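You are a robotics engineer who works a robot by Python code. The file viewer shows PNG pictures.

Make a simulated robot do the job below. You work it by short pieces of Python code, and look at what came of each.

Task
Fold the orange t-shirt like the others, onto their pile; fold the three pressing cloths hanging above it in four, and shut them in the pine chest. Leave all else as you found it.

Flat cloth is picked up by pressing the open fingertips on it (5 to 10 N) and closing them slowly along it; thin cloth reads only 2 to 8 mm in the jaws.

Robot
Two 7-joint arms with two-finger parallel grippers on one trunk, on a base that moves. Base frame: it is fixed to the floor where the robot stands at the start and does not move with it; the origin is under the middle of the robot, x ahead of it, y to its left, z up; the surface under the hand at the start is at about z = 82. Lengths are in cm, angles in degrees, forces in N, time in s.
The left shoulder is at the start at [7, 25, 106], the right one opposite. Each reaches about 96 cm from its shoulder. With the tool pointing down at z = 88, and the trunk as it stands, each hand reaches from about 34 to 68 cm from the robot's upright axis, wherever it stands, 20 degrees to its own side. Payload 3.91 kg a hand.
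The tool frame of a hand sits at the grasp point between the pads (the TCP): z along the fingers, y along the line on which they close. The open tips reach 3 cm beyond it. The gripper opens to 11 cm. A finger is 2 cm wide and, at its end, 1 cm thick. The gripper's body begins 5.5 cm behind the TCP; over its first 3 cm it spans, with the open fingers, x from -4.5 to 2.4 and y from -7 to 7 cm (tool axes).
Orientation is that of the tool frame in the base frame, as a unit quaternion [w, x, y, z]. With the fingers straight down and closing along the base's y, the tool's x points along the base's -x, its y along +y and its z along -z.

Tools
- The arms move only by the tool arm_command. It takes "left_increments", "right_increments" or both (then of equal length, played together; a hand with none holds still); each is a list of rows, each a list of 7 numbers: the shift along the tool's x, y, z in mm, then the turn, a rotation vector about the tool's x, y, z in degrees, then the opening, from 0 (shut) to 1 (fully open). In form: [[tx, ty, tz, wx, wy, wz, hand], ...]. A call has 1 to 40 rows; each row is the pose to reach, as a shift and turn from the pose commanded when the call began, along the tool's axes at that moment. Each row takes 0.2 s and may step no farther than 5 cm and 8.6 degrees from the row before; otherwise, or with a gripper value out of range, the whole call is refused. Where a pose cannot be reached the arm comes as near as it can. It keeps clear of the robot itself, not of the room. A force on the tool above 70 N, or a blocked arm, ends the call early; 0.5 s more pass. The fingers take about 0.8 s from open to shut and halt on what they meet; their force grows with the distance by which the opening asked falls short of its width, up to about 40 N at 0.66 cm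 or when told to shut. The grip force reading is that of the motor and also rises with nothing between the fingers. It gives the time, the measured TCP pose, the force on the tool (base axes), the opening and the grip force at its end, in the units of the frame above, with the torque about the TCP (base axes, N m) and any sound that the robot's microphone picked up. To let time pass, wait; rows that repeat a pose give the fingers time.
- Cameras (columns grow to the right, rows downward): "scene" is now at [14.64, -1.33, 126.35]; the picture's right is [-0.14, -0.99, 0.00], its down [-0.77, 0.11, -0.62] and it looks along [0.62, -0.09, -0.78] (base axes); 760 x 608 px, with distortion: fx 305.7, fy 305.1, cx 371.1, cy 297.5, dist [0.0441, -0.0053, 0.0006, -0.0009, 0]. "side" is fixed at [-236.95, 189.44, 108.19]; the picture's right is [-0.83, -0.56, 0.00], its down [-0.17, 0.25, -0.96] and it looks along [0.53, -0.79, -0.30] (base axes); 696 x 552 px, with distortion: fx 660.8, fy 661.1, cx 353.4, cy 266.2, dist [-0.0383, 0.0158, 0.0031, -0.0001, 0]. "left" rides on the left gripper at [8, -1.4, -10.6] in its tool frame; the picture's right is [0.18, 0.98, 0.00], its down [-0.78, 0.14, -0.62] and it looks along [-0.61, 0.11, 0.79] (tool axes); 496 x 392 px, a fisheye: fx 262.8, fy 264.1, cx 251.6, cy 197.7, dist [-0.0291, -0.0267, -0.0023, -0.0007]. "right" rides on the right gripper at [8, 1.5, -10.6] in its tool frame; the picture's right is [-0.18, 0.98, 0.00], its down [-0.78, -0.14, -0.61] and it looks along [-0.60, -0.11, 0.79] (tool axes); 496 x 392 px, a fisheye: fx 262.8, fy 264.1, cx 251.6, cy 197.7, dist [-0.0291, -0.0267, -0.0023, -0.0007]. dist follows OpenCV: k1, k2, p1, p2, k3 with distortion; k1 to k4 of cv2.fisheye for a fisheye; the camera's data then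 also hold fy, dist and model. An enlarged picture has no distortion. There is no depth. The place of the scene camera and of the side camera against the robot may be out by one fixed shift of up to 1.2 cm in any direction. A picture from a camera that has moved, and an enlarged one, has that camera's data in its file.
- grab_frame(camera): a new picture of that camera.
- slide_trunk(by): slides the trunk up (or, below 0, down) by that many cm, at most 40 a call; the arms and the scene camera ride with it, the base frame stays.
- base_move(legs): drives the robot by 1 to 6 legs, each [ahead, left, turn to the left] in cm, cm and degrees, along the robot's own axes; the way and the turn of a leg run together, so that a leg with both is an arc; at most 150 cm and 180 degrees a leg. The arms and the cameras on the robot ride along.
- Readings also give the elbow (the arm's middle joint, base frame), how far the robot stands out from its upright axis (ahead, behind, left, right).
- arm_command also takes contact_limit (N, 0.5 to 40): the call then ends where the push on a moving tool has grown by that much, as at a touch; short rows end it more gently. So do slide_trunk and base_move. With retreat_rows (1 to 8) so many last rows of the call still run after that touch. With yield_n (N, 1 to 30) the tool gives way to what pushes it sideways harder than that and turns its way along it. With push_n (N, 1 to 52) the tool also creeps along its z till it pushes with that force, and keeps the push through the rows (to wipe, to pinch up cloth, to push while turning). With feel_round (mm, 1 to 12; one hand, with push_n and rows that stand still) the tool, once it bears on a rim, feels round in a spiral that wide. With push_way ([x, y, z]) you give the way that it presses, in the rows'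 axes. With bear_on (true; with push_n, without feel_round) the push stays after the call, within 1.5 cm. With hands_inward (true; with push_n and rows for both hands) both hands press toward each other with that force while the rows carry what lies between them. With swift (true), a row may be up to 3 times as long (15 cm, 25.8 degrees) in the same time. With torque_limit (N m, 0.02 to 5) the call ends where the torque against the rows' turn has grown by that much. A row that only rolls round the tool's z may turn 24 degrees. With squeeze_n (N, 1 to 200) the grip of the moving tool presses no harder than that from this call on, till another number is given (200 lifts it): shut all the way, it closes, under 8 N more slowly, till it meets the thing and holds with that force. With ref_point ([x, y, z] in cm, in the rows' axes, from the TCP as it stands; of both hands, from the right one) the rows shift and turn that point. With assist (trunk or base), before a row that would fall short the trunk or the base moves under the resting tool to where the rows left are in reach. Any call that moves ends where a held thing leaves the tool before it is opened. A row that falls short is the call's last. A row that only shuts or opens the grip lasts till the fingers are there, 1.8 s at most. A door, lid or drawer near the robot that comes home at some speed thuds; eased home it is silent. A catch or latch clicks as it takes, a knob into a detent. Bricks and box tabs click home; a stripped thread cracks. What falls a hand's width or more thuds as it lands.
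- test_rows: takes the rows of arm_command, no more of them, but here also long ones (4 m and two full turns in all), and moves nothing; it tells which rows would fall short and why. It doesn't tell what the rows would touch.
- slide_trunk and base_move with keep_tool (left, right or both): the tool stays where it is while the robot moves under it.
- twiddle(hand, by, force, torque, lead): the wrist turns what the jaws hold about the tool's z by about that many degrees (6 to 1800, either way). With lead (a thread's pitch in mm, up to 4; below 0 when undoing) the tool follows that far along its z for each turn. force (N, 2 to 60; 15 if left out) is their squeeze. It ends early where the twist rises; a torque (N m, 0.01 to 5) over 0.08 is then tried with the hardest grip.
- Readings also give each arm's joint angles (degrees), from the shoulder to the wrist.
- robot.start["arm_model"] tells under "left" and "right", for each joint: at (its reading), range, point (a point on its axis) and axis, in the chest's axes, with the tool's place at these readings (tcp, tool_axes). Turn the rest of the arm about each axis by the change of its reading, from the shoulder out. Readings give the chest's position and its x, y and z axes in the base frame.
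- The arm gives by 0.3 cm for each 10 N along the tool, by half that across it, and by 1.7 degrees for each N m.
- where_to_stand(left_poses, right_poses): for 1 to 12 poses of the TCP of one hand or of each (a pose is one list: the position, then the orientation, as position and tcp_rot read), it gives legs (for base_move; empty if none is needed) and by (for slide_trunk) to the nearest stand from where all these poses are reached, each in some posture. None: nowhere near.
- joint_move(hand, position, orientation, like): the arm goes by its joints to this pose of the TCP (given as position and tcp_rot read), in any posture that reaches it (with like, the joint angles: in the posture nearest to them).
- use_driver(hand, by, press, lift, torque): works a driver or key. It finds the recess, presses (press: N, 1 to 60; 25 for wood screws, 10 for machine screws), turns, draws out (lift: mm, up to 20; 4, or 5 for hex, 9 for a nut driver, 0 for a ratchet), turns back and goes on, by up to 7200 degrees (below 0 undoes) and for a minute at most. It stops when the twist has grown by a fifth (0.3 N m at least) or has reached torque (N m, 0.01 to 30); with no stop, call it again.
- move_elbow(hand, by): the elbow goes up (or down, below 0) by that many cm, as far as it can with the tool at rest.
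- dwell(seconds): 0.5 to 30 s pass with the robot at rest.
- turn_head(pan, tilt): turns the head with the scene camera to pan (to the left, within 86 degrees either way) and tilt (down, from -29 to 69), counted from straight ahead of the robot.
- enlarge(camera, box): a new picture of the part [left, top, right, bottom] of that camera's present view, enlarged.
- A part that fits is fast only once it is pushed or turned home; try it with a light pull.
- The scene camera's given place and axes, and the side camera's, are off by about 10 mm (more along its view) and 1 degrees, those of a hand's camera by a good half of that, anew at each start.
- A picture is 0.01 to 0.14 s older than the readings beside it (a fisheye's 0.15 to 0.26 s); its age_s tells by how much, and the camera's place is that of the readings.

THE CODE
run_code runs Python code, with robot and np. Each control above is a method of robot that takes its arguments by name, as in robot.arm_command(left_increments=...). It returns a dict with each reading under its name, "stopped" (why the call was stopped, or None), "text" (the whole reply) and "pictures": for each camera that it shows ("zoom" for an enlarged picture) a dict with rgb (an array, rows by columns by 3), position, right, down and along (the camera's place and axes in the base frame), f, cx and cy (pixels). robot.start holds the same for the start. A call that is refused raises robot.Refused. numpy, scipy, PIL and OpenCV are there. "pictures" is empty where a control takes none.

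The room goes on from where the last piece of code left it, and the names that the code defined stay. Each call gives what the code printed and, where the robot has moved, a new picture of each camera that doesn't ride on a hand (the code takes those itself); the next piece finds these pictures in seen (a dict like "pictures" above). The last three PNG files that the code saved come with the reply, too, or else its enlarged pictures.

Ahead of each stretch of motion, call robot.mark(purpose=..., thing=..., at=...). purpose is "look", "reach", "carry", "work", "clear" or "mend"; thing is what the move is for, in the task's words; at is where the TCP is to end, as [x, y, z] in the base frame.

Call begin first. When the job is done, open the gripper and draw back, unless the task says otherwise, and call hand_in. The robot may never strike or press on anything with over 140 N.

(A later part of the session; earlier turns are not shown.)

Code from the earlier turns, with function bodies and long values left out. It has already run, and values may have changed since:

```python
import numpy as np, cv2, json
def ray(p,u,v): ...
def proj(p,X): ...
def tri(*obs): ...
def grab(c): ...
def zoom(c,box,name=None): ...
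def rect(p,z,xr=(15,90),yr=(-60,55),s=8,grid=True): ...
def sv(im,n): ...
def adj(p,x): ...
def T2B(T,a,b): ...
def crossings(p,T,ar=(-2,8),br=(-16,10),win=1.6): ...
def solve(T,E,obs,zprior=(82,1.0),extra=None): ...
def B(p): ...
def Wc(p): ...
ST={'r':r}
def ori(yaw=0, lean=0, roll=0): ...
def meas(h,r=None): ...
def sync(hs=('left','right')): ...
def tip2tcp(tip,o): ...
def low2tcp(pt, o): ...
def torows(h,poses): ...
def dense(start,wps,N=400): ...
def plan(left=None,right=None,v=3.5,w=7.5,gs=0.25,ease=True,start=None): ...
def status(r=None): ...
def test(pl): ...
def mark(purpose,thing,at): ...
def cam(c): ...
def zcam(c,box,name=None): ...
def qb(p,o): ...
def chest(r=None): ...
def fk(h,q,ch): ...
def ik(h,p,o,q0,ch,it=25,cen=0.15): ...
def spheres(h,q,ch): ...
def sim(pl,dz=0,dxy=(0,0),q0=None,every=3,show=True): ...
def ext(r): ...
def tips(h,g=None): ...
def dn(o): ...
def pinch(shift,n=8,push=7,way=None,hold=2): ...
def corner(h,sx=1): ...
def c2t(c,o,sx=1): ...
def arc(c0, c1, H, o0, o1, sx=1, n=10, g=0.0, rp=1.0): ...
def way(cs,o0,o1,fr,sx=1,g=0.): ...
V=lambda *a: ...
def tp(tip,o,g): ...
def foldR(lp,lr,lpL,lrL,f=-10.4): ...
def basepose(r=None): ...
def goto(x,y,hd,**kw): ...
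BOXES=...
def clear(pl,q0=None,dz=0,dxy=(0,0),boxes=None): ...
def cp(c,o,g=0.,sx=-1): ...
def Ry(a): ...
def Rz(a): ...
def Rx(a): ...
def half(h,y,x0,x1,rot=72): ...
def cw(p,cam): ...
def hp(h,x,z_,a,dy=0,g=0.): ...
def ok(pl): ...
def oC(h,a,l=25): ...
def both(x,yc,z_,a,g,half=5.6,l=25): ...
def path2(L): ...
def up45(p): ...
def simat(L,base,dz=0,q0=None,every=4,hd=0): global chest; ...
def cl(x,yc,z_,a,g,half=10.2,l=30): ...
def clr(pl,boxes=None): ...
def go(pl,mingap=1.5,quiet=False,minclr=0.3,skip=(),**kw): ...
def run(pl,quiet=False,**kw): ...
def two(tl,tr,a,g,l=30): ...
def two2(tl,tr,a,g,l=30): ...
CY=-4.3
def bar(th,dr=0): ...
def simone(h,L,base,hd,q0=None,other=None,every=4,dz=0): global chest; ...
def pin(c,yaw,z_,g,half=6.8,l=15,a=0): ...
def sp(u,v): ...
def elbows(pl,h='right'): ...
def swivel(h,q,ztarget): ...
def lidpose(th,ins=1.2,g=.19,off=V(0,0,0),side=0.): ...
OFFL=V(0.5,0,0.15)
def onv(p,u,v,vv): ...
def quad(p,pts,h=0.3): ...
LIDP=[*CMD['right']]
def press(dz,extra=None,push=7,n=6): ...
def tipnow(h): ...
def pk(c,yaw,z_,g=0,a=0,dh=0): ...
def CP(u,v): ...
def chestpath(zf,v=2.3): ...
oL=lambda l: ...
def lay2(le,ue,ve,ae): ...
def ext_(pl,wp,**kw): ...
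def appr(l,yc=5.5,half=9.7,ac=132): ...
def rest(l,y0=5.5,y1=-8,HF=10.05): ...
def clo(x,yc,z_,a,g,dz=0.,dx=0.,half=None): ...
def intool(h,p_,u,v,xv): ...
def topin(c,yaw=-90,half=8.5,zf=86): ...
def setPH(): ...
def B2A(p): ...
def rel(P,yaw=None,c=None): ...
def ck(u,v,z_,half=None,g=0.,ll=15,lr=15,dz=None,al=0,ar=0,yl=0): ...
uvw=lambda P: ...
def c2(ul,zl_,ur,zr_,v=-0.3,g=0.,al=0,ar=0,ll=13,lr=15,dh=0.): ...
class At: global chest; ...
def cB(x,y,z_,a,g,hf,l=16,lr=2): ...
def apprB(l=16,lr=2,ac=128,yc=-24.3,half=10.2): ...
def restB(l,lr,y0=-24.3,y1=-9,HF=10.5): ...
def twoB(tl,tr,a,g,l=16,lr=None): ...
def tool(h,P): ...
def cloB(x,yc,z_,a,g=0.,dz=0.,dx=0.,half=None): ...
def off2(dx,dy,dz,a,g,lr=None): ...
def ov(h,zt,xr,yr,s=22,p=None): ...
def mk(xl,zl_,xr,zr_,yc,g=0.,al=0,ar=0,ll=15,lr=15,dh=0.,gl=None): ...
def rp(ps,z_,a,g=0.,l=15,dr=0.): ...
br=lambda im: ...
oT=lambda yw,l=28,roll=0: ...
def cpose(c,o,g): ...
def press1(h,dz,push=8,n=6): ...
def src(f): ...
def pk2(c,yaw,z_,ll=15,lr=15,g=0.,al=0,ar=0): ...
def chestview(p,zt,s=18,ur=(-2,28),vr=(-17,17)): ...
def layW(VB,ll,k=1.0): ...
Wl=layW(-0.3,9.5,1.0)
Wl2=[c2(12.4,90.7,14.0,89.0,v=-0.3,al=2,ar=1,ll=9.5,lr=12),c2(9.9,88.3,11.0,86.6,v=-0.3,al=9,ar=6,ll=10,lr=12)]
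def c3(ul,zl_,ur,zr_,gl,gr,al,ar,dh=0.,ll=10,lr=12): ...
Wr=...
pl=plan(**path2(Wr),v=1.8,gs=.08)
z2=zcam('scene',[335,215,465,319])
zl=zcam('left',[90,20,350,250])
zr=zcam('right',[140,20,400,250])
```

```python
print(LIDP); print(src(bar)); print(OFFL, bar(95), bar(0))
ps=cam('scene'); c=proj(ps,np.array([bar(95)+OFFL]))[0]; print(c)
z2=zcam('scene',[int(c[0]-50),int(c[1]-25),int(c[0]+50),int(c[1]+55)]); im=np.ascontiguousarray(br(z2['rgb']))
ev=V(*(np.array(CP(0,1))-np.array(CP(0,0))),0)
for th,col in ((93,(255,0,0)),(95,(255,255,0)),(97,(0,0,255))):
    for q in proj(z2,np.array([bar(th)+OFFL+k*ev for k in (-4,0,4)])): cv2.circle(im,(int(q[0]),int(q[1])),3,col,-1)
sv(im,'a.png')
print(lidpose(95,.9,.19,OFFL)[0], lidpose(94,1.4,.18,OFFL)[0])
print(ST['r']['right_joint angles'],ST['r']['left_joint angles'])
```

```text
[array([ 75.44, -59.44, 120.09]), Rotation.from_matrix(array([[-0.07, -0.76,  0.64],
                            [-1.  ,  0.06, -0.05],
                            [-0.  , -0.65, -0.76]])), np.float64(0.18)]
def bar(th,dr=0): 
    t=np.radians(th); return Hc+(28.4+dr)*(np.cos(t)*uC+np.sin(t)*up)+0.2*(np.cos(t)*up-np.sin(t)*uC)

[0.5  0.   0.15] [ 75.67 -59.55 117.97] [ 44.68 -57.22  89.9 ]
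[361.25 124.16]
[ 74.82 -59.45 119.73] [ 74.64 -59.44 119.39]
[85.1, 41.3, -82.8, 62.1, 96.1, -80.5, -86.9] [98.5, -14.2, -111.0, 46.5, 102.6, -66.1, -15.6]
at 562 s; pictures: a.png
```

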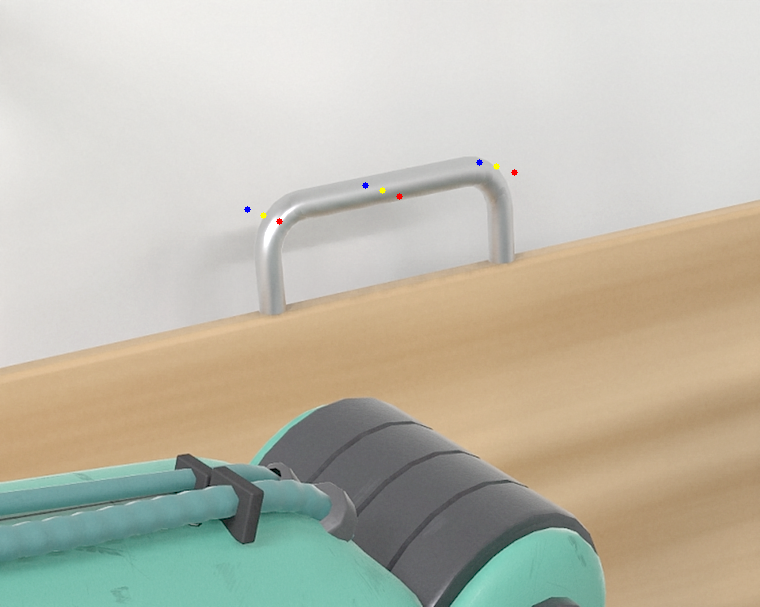

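```python
def lid2(th,ins,g,side=0.,l=None):
    a=np.interp(th,[0,40,96],[55,48,40]); l=np.interp(th,[0,30,90],[-30,-28,0]) if l is None else l
    o=Rz(CY)*oC('right',a,l); Q=Rz(CY)*Ry(-a)
    return tp(bar(th)+OFFL+ins*Q.apply([0,0,-1])+side*Q.apply([1,0,0]),o,g)
WL=[tp(V(*CP(14,10),99),Rz(CY)*oC('left',10,12),.4),tp(V(52,-33,102),Rz(0)*oC('left',6,14),.7),tp(V(46,-15,102),Rz(0)*oC('left',4,15),.9),tp(V(44,-6,101),Rz(0)*oC('left',4,15),1.)]
WR=[tp(V(*CP(11.5,-7),100),Rz(CY)*oC('right',14,10),.34),tp(V(*CP(9.5,-4),110),Rz(CY)*oC('right',28,5),.3),tp(V(*CP(4.5,-1),119.5),Rz(CY)*oC('right',38,1),.28),lid2(95.3,-2.2,.28)]
plA=plan(left=WL,right=WR,v=3.5)
test(plA); q=sim(plA,every=2); print(clr(plA))
TH=[95.3,90,80,70,60,50,40,30,20,10,4,0]
arc=[lid2(t,np.interp(t,[0,60,85,95],[1.3,1.3,1.2,1.1]),np.interp(t,[0,25,55,95],[.27,.27,.15,.15]),np.interp(t,[0,25,55,80,95],[1.1,1.1,.4,0,0])) for t in TH]
plB=plan(right=arc,v=2.2,start={'right':arc[0]}); plB['left']=[plA['left'][-1]]*len(plB['right'])
sim(plB,q0=q,every=3); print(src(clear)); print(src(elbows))
```

```text
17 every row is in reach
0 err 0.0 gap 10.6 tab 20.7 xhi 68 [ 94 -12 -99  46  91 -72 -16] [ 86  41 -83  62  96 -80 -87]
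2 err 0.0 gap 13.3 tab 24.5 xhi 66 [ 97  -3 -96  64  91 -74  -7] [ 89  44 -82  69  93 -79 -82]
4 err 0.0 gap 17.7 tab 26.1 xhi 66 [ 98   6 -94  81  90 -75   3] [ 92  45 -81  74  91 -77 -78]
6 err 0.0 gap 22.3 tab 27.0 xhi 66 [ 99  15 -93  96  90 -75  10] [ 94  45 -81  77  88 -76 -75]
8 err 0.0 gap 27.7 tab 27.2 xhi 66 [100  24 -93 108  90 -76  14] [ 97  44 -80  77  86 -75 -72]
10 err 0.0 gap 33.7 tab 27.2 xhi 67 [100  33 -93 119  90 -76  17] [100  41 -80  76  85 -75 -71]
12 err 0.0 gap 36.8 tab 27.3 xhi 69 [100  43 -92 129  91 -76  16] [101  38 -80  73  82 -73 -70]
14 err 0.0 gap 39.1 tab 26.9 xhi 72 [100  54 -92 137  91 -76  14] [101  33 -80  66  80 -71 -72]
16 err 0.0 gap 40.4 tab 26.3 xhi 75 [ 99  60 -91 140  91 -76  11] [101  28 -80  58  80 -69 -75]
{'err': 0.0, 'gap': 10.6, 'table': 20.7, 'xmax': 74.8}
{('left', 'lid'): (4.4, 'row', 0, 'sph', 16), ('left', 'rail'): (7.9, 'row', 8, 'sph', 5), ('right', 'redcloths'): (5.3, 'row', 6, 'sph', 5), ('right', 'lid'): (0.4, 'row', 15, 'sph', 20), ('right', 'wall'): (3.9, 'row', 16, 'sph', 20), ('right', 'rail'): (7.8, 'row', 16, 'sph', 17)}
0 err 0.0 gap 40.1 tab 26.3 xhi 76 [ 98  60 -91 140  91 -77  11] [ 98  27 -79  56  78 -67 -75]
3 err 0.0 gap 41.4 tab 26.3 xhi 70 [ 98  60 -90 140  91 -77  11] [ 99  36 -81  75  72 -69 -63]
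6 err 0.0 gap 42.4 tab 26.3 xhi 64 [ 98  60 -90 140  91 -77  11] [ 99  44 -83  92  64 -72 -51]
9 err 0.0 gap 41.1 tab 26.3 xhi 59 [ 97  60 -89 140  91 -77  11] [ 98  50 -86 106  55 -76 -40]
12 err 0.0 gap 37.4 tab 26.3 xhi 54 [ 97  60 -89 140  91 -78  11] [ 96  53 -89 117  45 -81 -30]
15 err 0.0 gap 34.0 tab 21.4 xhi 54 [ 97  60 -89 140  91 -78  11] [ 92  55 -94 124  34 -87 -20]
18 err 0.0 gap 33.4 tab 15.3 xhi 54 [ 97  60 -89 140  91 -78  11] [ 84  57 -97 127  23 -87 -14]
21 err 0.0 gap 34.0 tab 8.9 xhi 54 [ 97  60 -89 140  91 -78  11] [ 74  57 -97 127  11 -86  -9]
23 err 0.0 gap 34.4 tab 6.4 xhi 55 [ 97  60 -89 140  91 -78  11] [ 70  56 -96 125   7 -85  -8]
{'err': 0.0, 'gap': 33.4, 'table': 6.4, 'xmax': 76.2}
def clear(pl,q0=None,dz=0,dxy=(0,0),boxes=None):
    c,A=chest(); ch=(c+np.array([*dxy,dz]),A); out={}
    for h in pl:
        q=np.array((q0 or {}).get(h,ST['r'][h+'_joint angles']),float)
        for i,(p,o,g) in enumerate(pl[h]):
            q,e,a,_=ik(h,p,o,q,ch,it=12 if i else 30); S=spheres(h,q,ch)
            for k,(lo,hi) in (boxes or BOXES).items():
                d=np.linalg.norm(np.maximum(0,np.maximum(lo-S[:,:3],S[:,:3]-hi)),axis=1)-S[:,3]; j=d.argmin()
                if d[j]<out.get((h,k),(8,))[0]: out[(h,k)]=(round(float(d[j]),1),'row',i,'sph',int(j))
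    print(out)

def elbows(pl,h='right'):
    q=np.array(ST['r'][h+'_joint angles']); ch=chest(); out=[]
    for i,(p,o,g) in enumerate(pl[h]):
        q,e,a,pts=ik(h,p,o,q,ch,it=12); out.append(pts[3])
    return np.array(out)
at 562 s; pictures: scene, side
```

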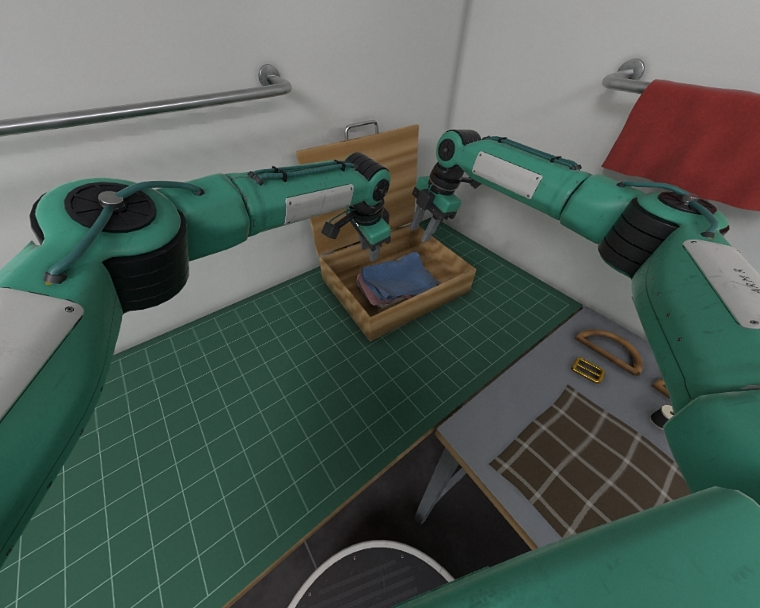

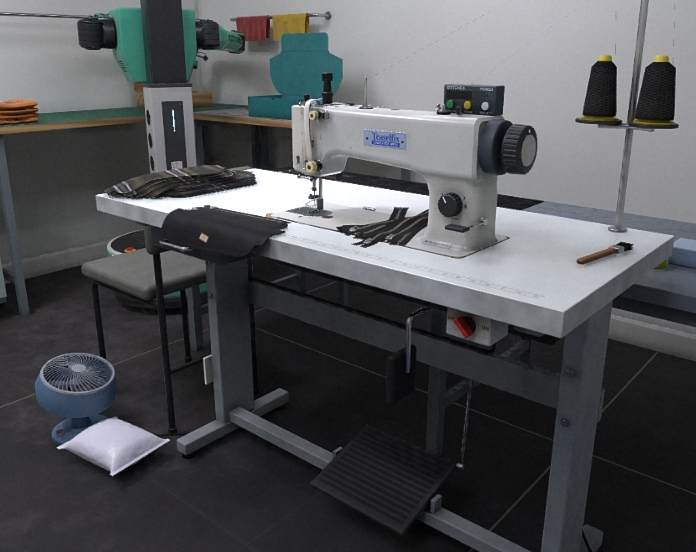

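```python
WL=[tp(V(*CP(14,10),99),Rz(CY)*oC('left',10,12),.4),tp(V(55,-37,102),Rz(-2)*oC('left',8,14),.65),tp(V(53,-26,103),Rz(0)*oC('left',6,15),.85),tp(V(52,-17,103),Rz(0)*oC('left',6,15),1.)]
plA=plan(left=WL,right=WR,v=3.5)
test(plA); q=sim(plA,show=False); print(clr(plA))
plB={'right':plB['right']}
clear(plB,q0=q,boxes={k:v for k,v in BOXES.items() if k!='lid'})
qq=q['right'].copy(); ch=chest()
for i,(p,o,g) in enumerate(plB['right']):
    qq,e,a,pts=ik('right',p,o,qq,ch,it=20)
    if i%3==0 or i==len(plB['right'])-1: print(i,p.round(1),'elb',pts[3].round(1))
print(robot.start['arm_model']['right'])
```

```text
14 every row is in reach
{'err': 0.0, 'gap': 10.6, 'table': 20.6, 'xmax': 74.8}
{('left', 'lid'): (4.5, 'row', 0, 'sph', 16), ('left', 'rail'): (7.9, 'row', 8, 'sph', 5), ('right', 'redcloths'): (5.3, 'row', 5, 'sph', 5), ('right', 'lid'): (0.4, 'row', 12, 'sph', 20), ('right', 'wall'): (3.9, 'row', 13, 'sph', 20), ('right', 'rail'): (7.8, 'row', 13, 'sph', 17)}
{('right', 'wall'): (2.5, 'row', 0, 'sph', 20), ('right', 'rail'): (7.1, 'row', 3, 'sph', 17), ('right', 'redcloths'): (2.2, 'row', 19, 'sph', 5), ('right', 'cfront'): (-0.2, 'row', 23, 'sph', 20), ('right', 'table'): (6.4, 'row', 23, 'sph', 16)}
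0 [ 74.4 -59.4 119.6] elb [ 26.7 -62.6 123.8]
3 [ 68.7 -58.8 119.3] elb [ 22.  -66.8 123.3]
6 [ 62.6 -58.  117.8] elb [ 17.5 -69.6 122.8]
9 [ 57.1 -57.3 115. ] elb [ 14.  -71.4 121.9]
12 [ 52.4 -56.6 110.9] elb [ 11.7 -72.4 120.5]
15 [ 48.8 -56.1 105.8] elb [ 10.9 -72.8 118.4]
18 [ 46.2 -55.8 100.1] elb [  9.3 -73.1 114.8]
21 [ 45.  -55.7  94. ] elb [  8.3 -72.7 110.2]
23 [ 44.9 -55.7  91.7] elb [  7.8 -72.3 108. ]
{'at': [104.12, 59.38, -85.93, 127.28, -74.42, 98.48, -110.55], 'range': [[-66.0, 170.0], [-23.0, 147.0], [-147.0, 147.0], [2.0, 144.0], [-164.0, 164.0], [-115.0, 115.0], [-172.0, 172.0]], 'point': [[6.63, -17.39, 0.07], [6.63, -24.95, 0.07], [12.55, -35.27, 1.59], [28.0, -58.35, 5.69], [33.9, -48.14, 7.97], [42.68, -24.86, 11.66], [42.7, -24.87, 6.16]], 'axis': [[0.0, -1.0, 0.0005], [0.2474, -0.0005, -0.9689], [0.4935, -0.8605, 0.1264], [-0.3059, -0.0356, 0.9514], [0.3489, 0.9256, 0.1469], [-0.9354, 0.3534, -0.0053], [0.0047, -0.0025, -1.0]], 'slides': [False, False, False, False, False, False, False], 'tcp': [42.77, -24.9, -7.34], 'tool_axes': [[-1.0, 0.0025, -0.0047], [0.0025, 1.0, -0.0025], [0.0047, -0.0025, -1.0]]}
at 562 s; pictures: scene, side
```

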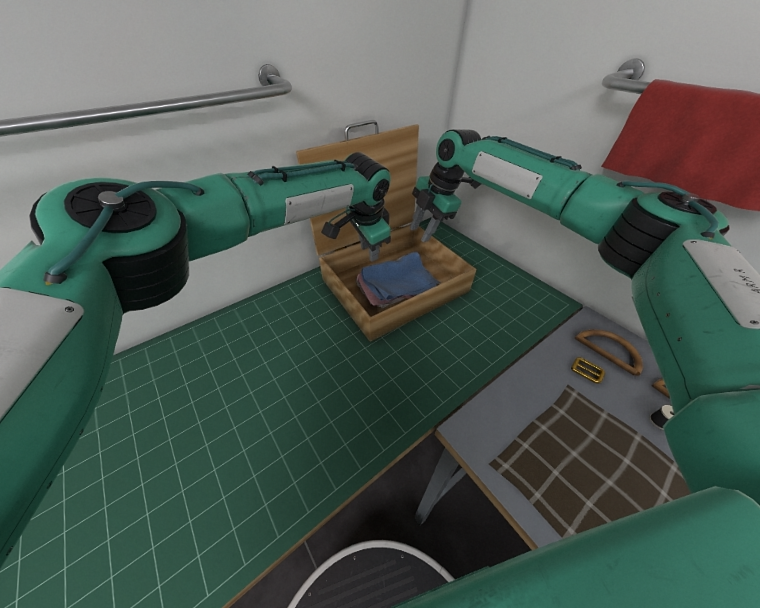

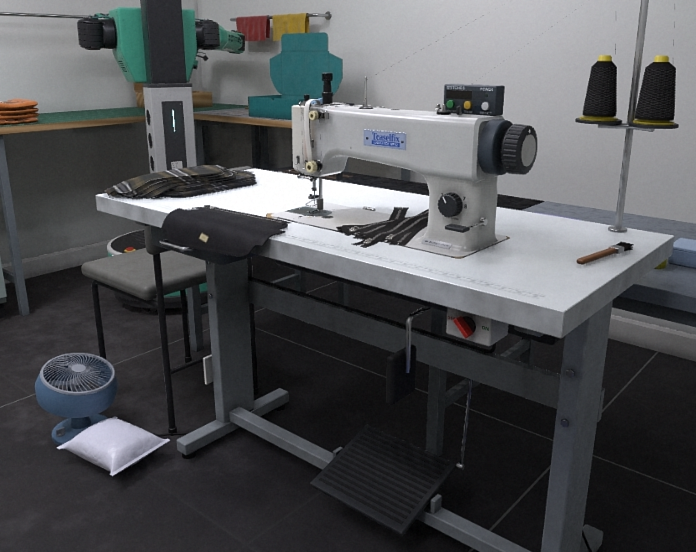

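```python
BX={k:v for k,v in BOXES.items() if k!='lid'}
for dxy in ((0,0),(0,3),(0,5),(-3,3),(-4,0)):
    print(dxy,end=' '); clear(plB,q0=q,dxy=dxy,boxes={k:BX[k] for k in ('redcloths','teallid','tealtop','side','rail')})
for dz in (-5,-10):
    print('dz',dz,end=' '); clear(plB,q0=q,dz=dz,boxes={k:BX[k] for k in ('redcloths','teallid','tealtop','side','rail')})
def arc2(lend,a0):
    out=[]
    for t in TH:
        a=np.interp(t,[0,40,96],[a0,min(48,a0),40]); l=np.interp(t,[0,30,90],[lend,lend,0]); o=Rz(CY)*oC('right',a,l); Q=Rz(CY)*Ry(-a)
        out.append(tp(bar(t)+OFFL+1.2*Q.apply([0,0,-1]),o,.2))
    return plan(right=out,v=2.2,start={'right':out[0]})
for lend,a0 in ((-30,55),(-30,45),(-40,55),(-40,45),(-15,45),(-30,38)):
    print(lend,a0,end=' '); clear(arc2(lend,a0),q0=q,boxes={k:BX[k] for k in ('redcloths','teallid','tealtop','side','rail','table')})
print(spheres('right',q['right'],chest()).round(1))
```

```text
(0, 0) {('right', 'rail'): (7.1, 'row', 3, 'sph', 17), ('right', 'redcloths'): (2.2, 'row', 19, 'sph', 5)}
(0, 3) {('right', 'rail'): (7.1, 'row', 3, 'sph', 17), ('right', 'redcloths'): (4.6, 'row', 18, 'sph', 5)}
(0, 5) {('right', 'rail'): (7.1, 'row', 3, 'sph', 17), ('right', 'redcloths'): (6.3, 'row', 18, 'sph', 5), ('right', 'teallid'): (8.0, 'row', 23, 'sph', 4)}
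(-3, 3) {('right', 'rail'): (7.1, 'row', 3, 'sph', 17), ('right', 'redcloths'): (5.2, 'row', 18, 'sph', 5), ('right', 'teallid'): (7.8, 'row', 23, 'sph', 3)}
(-4, 0) {('right', 'rail'): (7.1, 'row', 3, 'sph', 17), ('right', 'redcloths'): (3.1, 'row', 18, 'sph', 5)}
dz -5 {('right', 'rail'): (7.1, 'row', 3, 'sph', 17), ('right', 'redcloths'): (2.1, 'row', 18, 'sph', 5)}
dz -10 {('right', 'rail'): (7.1, 'row', 3, 'sph', 17), ('right', 'redcloths'): (2.4, 'row', 18, 'sph', 5)}
-30 55 {('right', 'rail'): (7.1, 'row', 3, 'sph', 17), ('right', 'redcloths'): (2.2, 'row', 18, 'sph', 5), ('right', 'table'): (5.6, 'row', 23, 'sph', 16)}
-30 45 {('right', 'rail'): (7.1, 'row', 3, 'sph', 17), ('right', 'redcloths'): (2.4, 'row', 19, 'sph', 5), ('right', 'table'): (6.8, 'row', 23, 'sph', 20)}
-40 55 {('right', 'rail'): (6.8, 'row', 3, 'sph', 17), ('right', 'redcloths'): (3.8, 'row', 19, 'sph', 5), ('right', 'table'): (4.8, 'row', 23, 'sph', 16)}
-40 45 {('right', 'rail'): (6.8, 'row', 3, 'sph', 17), ('right', 'redcloths'): (4.2, 'row', 20, 'sph', 5), ('right', 'table'): (6.2, 'row', 23, 'sph', 16)}
-15 45 {('right', 'rail'): (7.4, 'row', 2, 'sph', 17), ('right', 'redcloths'): (1.1, 'row', 18, 'sph', 5), ('right', 'teallid'): (7.0, 'row', 23, 'sph', 3), ('right', 'table'): (6.9, 'row', 23, 'sph', 20)}
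-30 38 {('right', 'rail'): (7.0, 'row', 3, 'sph', 17), ('right', 'redcloths'): (2.7, 'row', 19, 'sph', 5), ('right', 'table'): (6.8, 'row', 23, 'sph', 20)}
[[  4.  -40.4 119.5   7. ]
 [  8.4 -44.9 120.6   7. ]
 [ 12.7 -49.5 121.7   7. ]
 [ 17.1 -54.  122.9   7. ]
 [ 21.5 -58.5 124.    7. ]
 [ 25.9 -63.1 125.1   7. ]
 [ 29.4 -62.6 126.3   5.9]
 [ 33.3 -62.1 127.6   5.8]
 [ 37.2 -61.6 128.9   5.7]
 [ 41.1 -61.  130.1   5.6]
 [ 45.1 -60.5 131.4   5.4]
 [ 49.  -60.  132.7   5.3]
 [ 52.9 -59.4 134.    5.2]
 [ 56.8 -58.9 135.3   5.1]
 [ 60.8 -58.4 136.6   5. ]
 [ 64.6 -58.7 132.    4.5]
 [ 64.5 -57.7 125.3   3.5]
 [ 71.3 -58.2 131.1   3.5]
 [ 65.6 -66.8 130.2   3. ]
 [ 71.7 -59.2 123.6   2. ]
 [ 73.9 -59.4 120.9   1.5]]
at 562 s; pictures: none, as the robot has not moved
```

```python
mark('reach','pine chest',lid2(95.3,1.0,.28)[0])
r=go(plA,skip=('lid',))
z4=zcam('right',[170,70,340,230]); im=np.ascontiguousarray(br(z4['rgb']))
for qv in proj(z4,np.array([bar(95.3)+OFFL+k*ev for k in (-3,0,3)])): cv2.circle(im,(int(qv[0]),int(qv[1])),3,(255,0,0),-1)
sv(im,'a.png')
ps=cam('scene'); c=proj(ps,np.array([bar(95)+OFFL]))[0]
z2=zcam('scene',[int(c[0]-50),int(c[1]-45),int(c[0]+50),int(c[1]+35)]); sv(br(z2['rgb']),'b.png')
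z3=zcam('scene',[335,215,465,319]); sv(br(z3['rgb']),'c.png')
```

```text
gap 10.6 {('right', 'lid'): (0.4, 12, 20), ('right', 'wall'): (3.9, 13, 20)}
left p [ 51.61 -16.1  105.86] z [ 0.1  -0.26 -0.96] F [-0.25 -0.53 -0.7 ] open 10.79 gf 0.0 q [ 120   39 -114  121  100  -61    7] elb [ 50.  25. 133.]
right p [ 72.98 -59.11 122.15] z [ 0.64 -0.05 -0.77] F [-0.12  0.19 -0.2 ] open 3.02 gf 0.1 q [101  29 -80  60  80 -70 -74] elb [ 25. -63. 125.]
t 565.4 stopped None
at 565 s; pictures: scene, side, a.png, b.png, c.png
```

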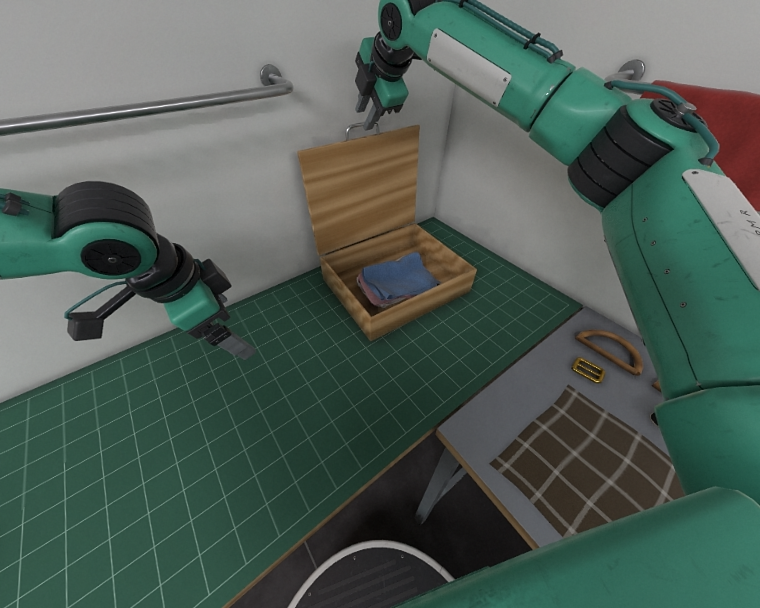

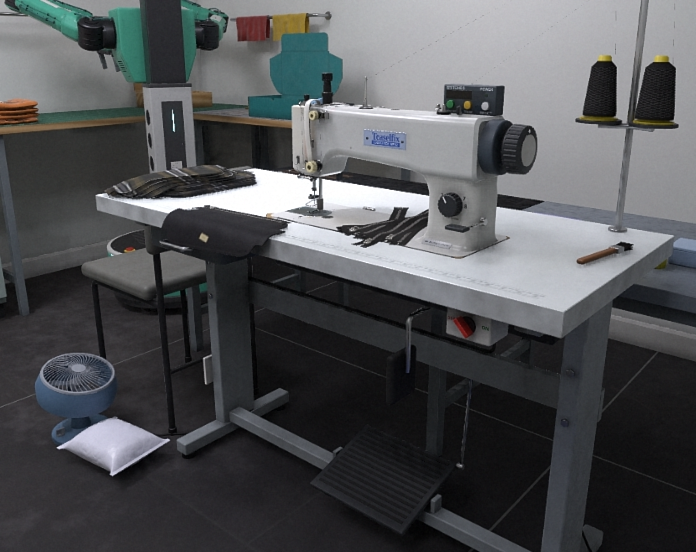

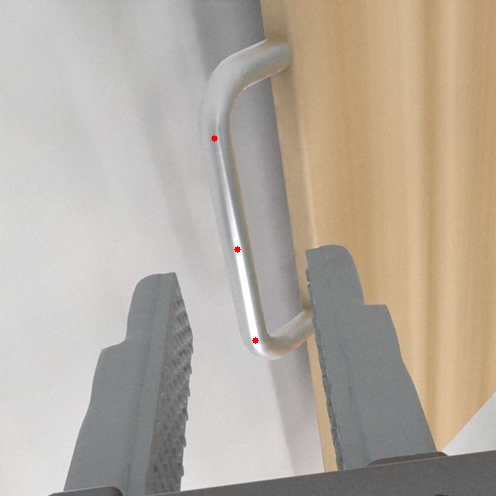

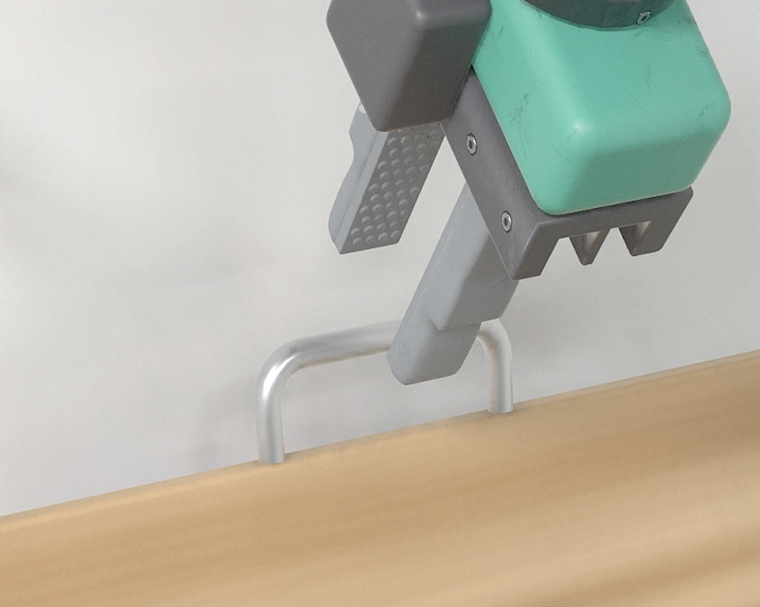

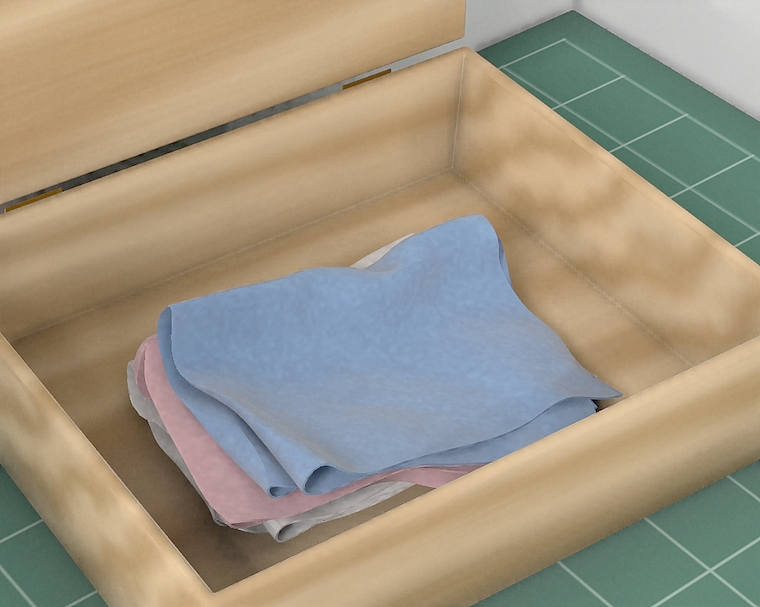

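```python
def lid3(th,ins=None,g=None,side=None):
    a=np.interp(th,[0,40,96],[48,48,40]); l=np.interp(th,[0,30,90],[-38,-36,0])
    g=np.interp(th,[0,25,55,95],[.34,.34,.15,.15]) if g is None else g
    ins=np.interp(th,[0,30,60,85,95],[1.2,1.2,1.1,1.1,1.05]) if ins is None else ins
    side=(g*5.5-0.42)*np.interp(th,[70,88],[1,0]) if side is None else side
    o=Rz(CY)*oC('right',a,l); Q=Rz(CY)*Ry(-a)
    return tp(bar(th)+OFFL+ins*Q.apply([0,0,-1])+side*Q.apply([1,0,0]),o,g)
p1=plan(right=[lid3(95.3,-0.3,.27),lid3(95.3,0.8,.22),lid3(95.3,1.05,.15)],v=1.0,gs=.06)
r=run(p1)
z4=zcam('right',[190,110,330,250]); sv(br(z4['rgb']),'a.png')
print(Wc(r['right_wrist_force']))
assert np.linalg.norm(r['right_wrist_force'])<6
mark('work','pine chest',lid3(0)[0])
p2=plan(right=[lid3(t) for t in (92,88,82,76,70,64,58,52,46)],v=2.2)
print(clr(p2,BX)); test(p2)
r=run(p2)
z4=zcam('right',[190,110,330,250]); sv(br(z4['rgb']),'b.png')
```

```text
left p [ 51.6  -16.1  105.86] z [ 0.1  -0.26 -0.96] F [-0.16 -0.42 -0.7 ] open 10.79 gf 0.1 q [ 120   39 -114  121   99  -61    7] elb [ 50.  25. 133.]
right p [ 74.98 -59.3  119.74] z [ 0.64 -0.05 -0.76] F [ 0.01 -0.1  -0.1 ] open 1.57 gf 0.1 q [ 99  26 -80  55  79 -67 -76] elb [ 27. -62. 124.]
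t 568.2 stopped None
[ 0.01 -0.1  -0.1 ]
{('right', 'wall'): (2.5, 'row', 0, 'sph', 20), ('right', 'rail'): (6.9, 'row', 3, 'sph', 17), ('right', 'redcloths'): (3.9, 'row', 12, 'sph', 5)}
13 every row is in reach
left p [ 51.59 -16.15 105.89] z [ 0.1  -0.26 -0.96] F [-0.28 -0.23 -0.8 ] open 10.79 gf 0.1 q [ 120   39 -114  121   99  -61    7] elb [ 50.  25. 133.]
right p [ 53.38 -56.41 112.08] z [ 0.62 -0.49 -0.61] F [-1.6  -0.07 -1.3 ] open 2.29 gf 0.7 q [ 99  50 -92 115  45 -85 -28] elb [ 13. -71. 122.]
t 572.0 stopped None
at 572 s; pictures: scene, side, a.png, b.png
```

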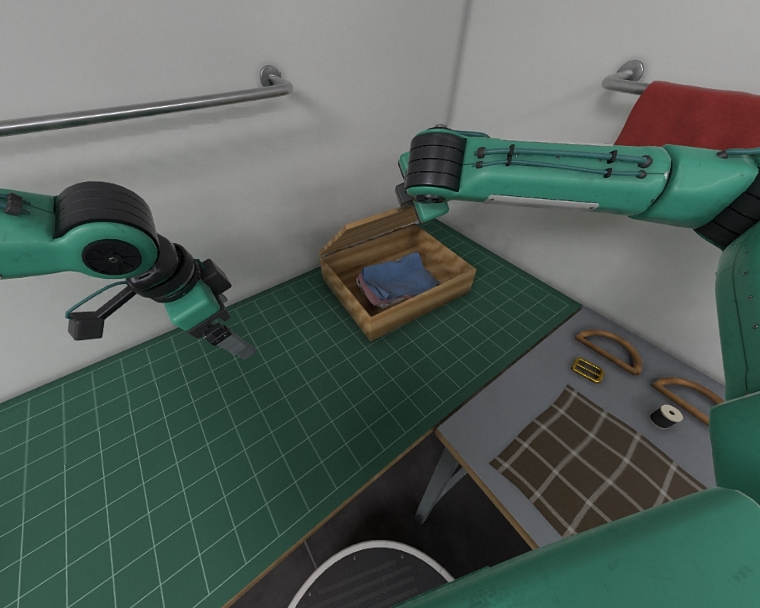

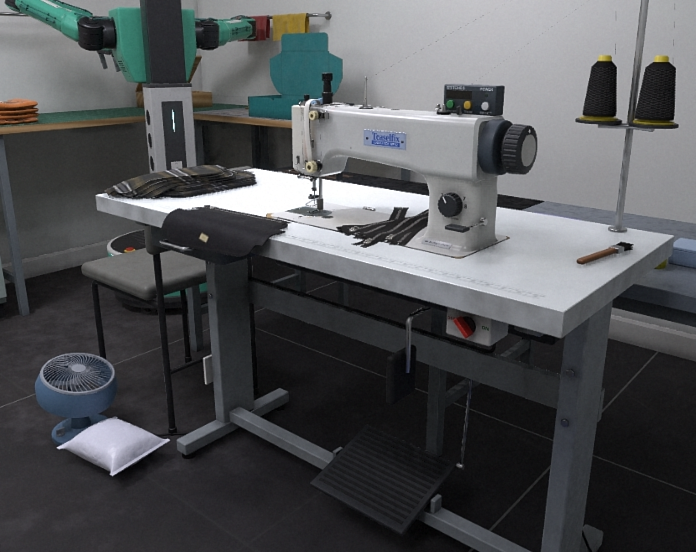

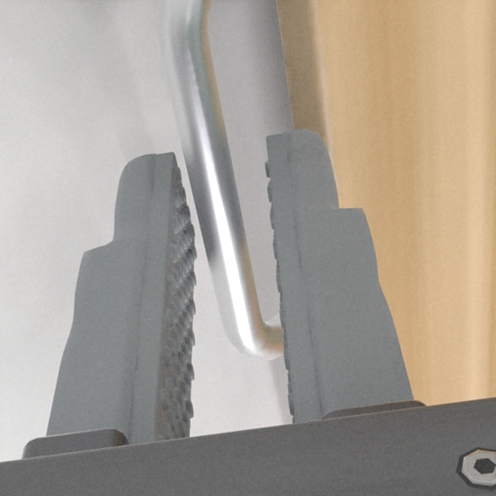

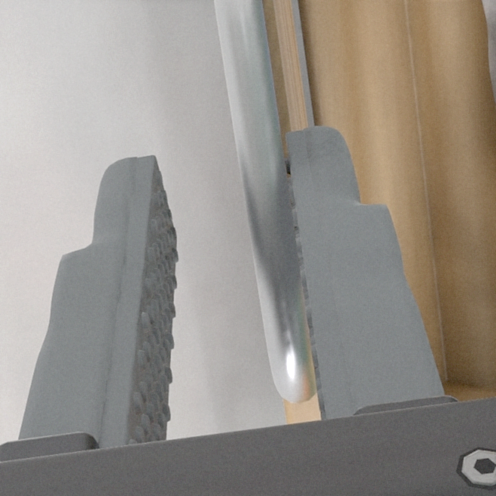

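```python
p3=plan(right=[lid3(t) for t in (40,34,28,22,16,10,6)],v=2.2)
# drop the easing at the end, then creep home
p4=plan(right=[lid3(3),lid3(0),lid3(0,1.0,.36,side=.36*5.5-0.42-0.55)],v=0.45,start={'right':p3['right'][-1]},ease=False)
p3={'right':p3['right']+p4['right']}
print(clr(p3,BX)); test(p3)
r=run(p3)
print([l for l in r['text'].split('\n') if 'sound' in l or 'hear' in l or 'thud' in l or 'click' in l])
z4=zcam('right',[170,90,350,270]); sv(br(z4['rgb']),'a.png')
z3=zcam('scene',[305,205,495,357]); sv(br(z3['rgb']),'c.png')
```

```text
{('right', 'redcloths'): (3.7, 'row', 7, 'sph', 5), ('right', 'cfront'): (-0.3, 'row', 18, 'sph', 20), ('right', 'cleft'): (7.4, 'row', 17, 'sph', 16), ('right', 'table'): (6.9, 'row', 18, 'sph', 16)}
19 every row is in reach
heard: thud
left p [ 51.61 -16.14 105.89] z [ 0.1  -0.26 -0.96] F [-0.38 -0.24 -0.7 ] open 10.79 gf 0.1 q [ 119   39 -114  121   99  -60    7] elb [ 50.  25. 134.]
right p [ 45.02 -55.29  91.77] z [ 0.54 -0.66 -0.53] F [-0.6  -0.06 -1.  ] open 3.83 gf 0.1 q [  82   49 -108  123   17  -96   -5] elb [ 14. -71. 114.]
t 576.2 stopped None
['heard: thud']
at 576 s; pictures: scene, side, a.png, c.png
```

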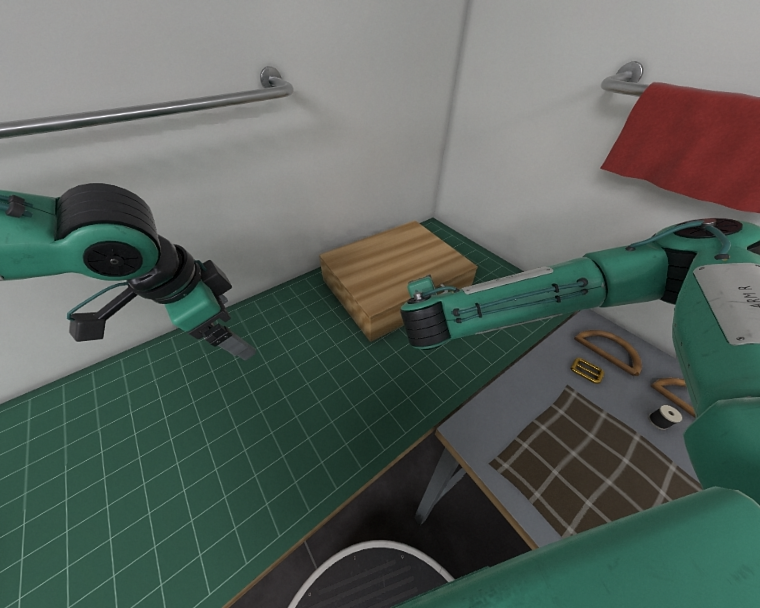

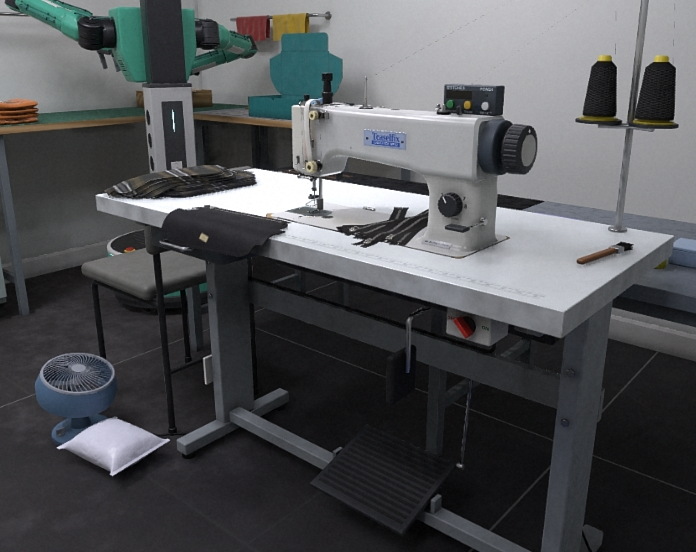

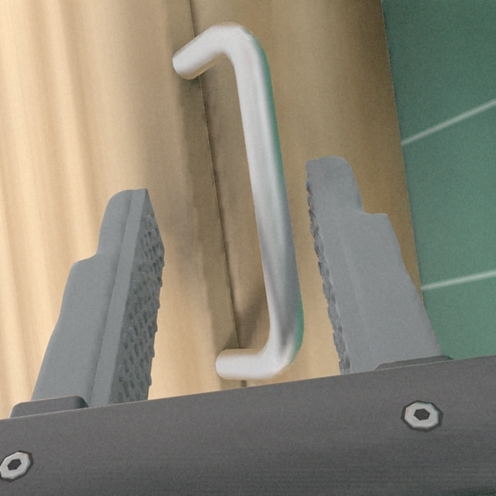

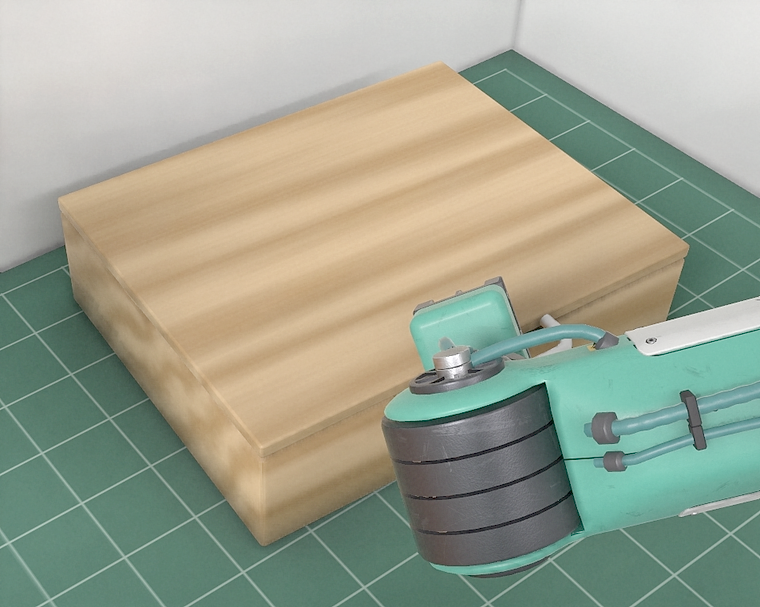

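```python
sd=.36*5.5-0.42-0.55
Wd=[lid3(0,-2.0,.4,side=sd),tp(V(41.5,-54,96),Rz(CY)*oC('right',44,-34),.6),tp(V(42,-46,103),Rz(CY)*oC('right',34,-24),.85),tp(V(44,-39,107),Rz(CY)*oC('right',26,-14),1.)]
pl=plan(right=Wd,v=3.0); test(pl); sim(pl); print(clr(pl,BX))
```

```text
12 every row is in reach
0 err 0.0 gap 23.9 tab 7.5 xhi 58 [ 119   39 -114  121   99  -60    7] [  77   51 -103  124   15  -96   -8]
3 err 0.0 gap 22.7 tab 13.3 xhi 58 [ 119   39 -114  121   99  -60    7] [  83   54 -101  135   25 -101  -10]
6 err 0.0 gap 19.0 tab 20.8 xhi 58 [ 119   39 -114  121   99  -60    7] [  97   48 -100  136   49 -100  -10]
9 err 0.0 gap 15.9 tab 27.2 xhi 58 [ 119   39 -114  121   99  -60    7] [108  40 -99 131  70 -94 -11]
11 err 0.0 gap 14.1 tab 28.3 xhi 58 [ 119   39 -114  121   99  -60    7] [111  37 -99 128  77 -90 -13]
{'err': 0.0, 'gap': 14.1, 'table': 7.5, 'xmax': 58.5}
{('right', 'table'): (7.4, 'row', 0, 'sph', 16), ('right', 'redcloths'): (2.9, 'row', 3, 'sph', 5), ('right', 'cfront'): (0.5, 'row', 0, 'sph', 20)}
at 576 s; pictures: scene, side
```

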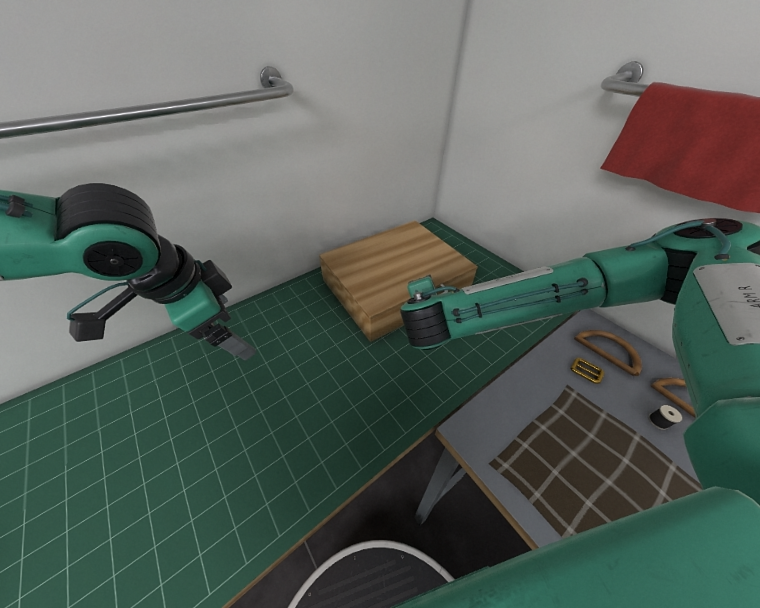

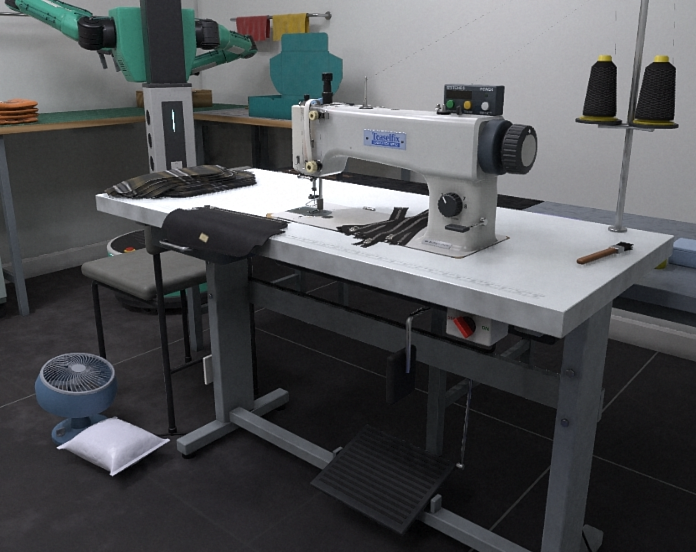

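```python
w0=lid3(0,-2.0,.4,side=sd); w0=(w0[0]+V(0,0.8,0),w0[1],w0[2])
Wd=[w0,tp(V(41.8,-52,95.5),Rz(CY)*oC('right',44,-36),.6),tp(V(42.5,-45,102.5),Rz(CY)*oC('right',34,-26),.85),tp(V(44,-39,107),Rz(CY)*oC('right',26,-14),1.)]
pl=plan(right=Wd,v=2.8); print(clr(pl,BX))
mark('clear','pine chest',Wd[-1][0])
r=go(pl,skip=('lid','cfront'))
z3=zcam('scene',[305,205,495,357]); sv(br(z3['rgb']),'c.png')
zs=robot.enlarge(camera='side',box=[0,0,360,200])['pictures']['zoom']; sv(br(zs['rgb']),'a.png')
sv(br(robot.start['pictures']['side']['rgb']),'b.png')
```

```text
{('right', 'table'): (7.4, 'row', 0, 'sph', 16), ('right', 'redcloths'): (3.7, 'row', 2, 'sph', 5), ('right', 'cfront'): (0.4, 'row', 0, 'sph', 20)}
gap 14.1 {('right', 'redcloths'): (3.7, 2, 5), ('right', 'cfront'): (0.4, 0, 20)}
left p [ 51.63 -16.1  105.88] z [ 0.1  -0.26 -0.96] F [-0.06 -0.41 -0.6 ] open 10.79 gf 0.0 q [ 120   39 -114  121   99  -61    7] elb [ 50.  25. 133.]
right p [ 42.71 -38.04 109.62] z [ 0.41 -0.28 -0.87] F [-0.52  0.15 -0.5 ] open 10.73 gf 0.0 q [102  38 -88 129  74 -98 -14] elb [ 21. -67. 125.]
t 579.6 stopped None
at 580 s; pictures: scene, side, c.png, a.png, b.png
```

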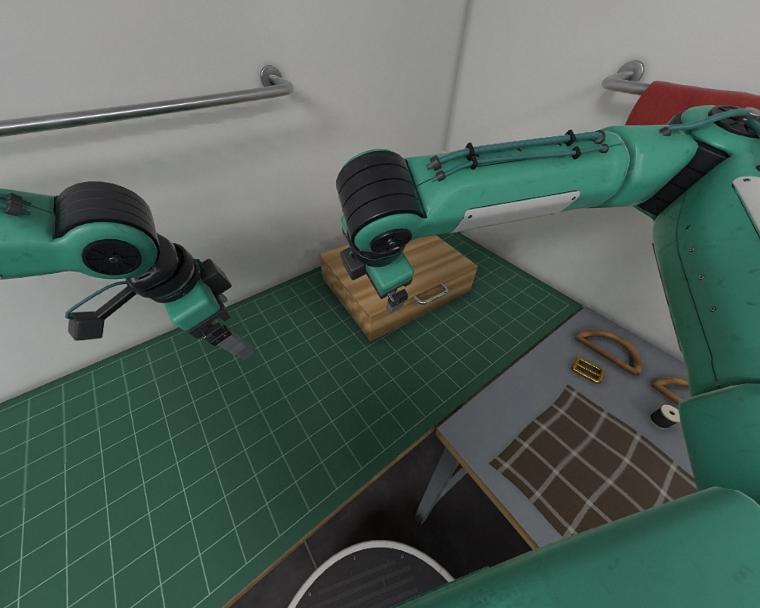

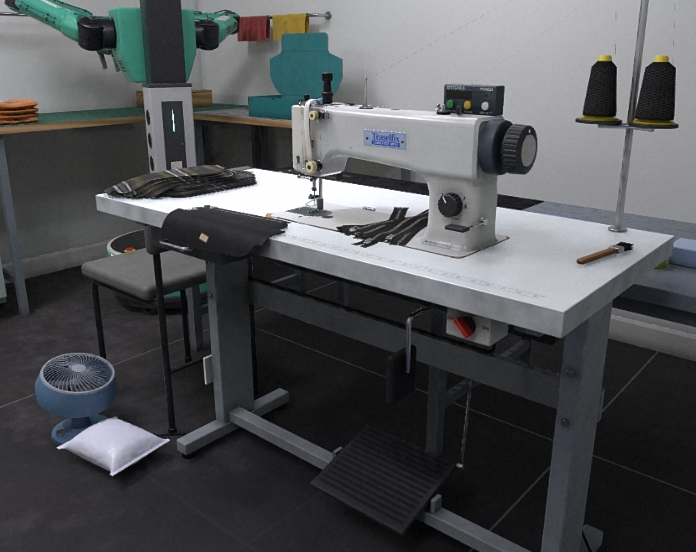

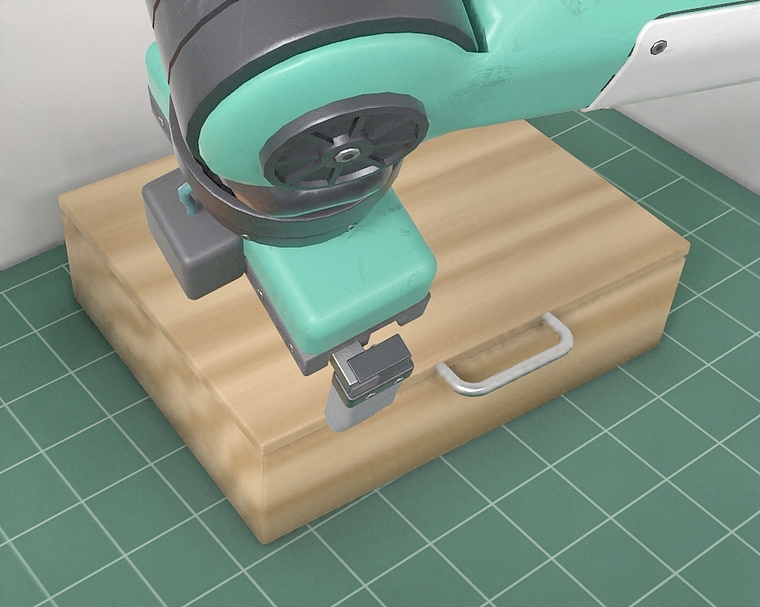

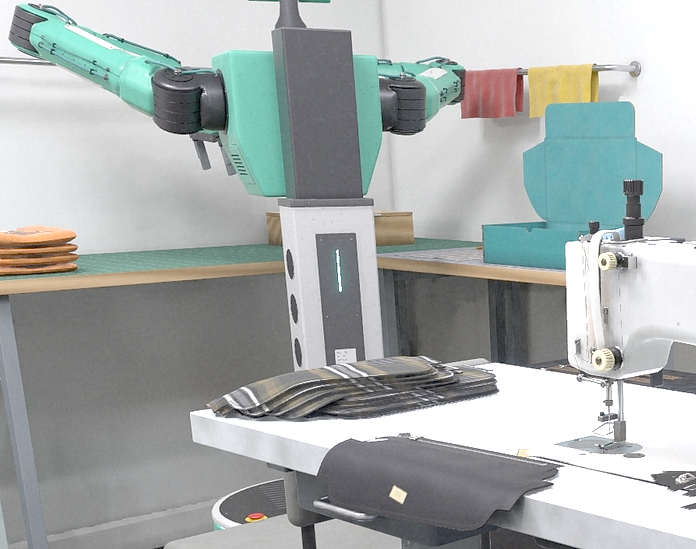

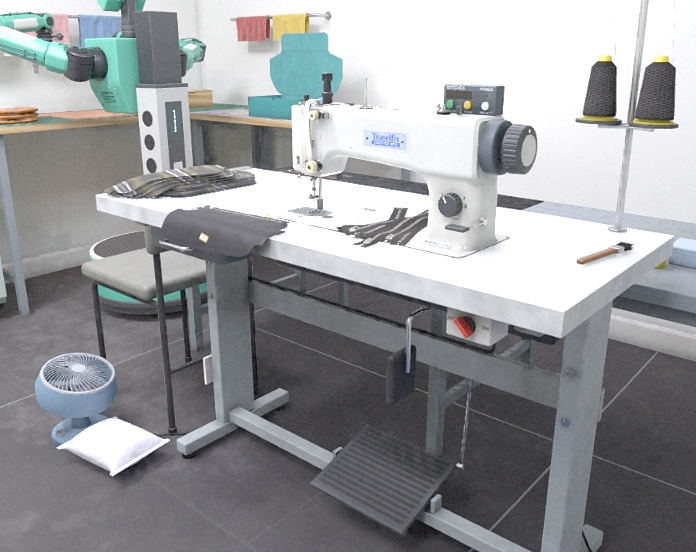

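```python
s0=robot.start['pictures']['side']['rgb'].astype(float); s1=robot.grab_frame(camera='side')['pictures']['side']['rgb'].astype(float)
s1*=s0.mean((0,1))/s1.mean((0,1))
d=np.abs(cv2.GaussianBlur(s0,(3,3),0)-cv2.GaussianBlur(s1,(3,3),0)).max(2)
sv(np.clip(d*4,0,255).astype(np.uint8),'a.png')
zs=robot.enlarge(camera='side',box=[0,80,70,135])['pictures']['zoom']; sv(br(zs['rgb']),'b.png')
pr_=cam('right'); pl_=cam('left'); sv(np.hstack([br(pl_['rgb']),br(pr_['rgb'])]),'c.png')
```

```text
at 580 s; pictures: a.png, b.png, c.png
```

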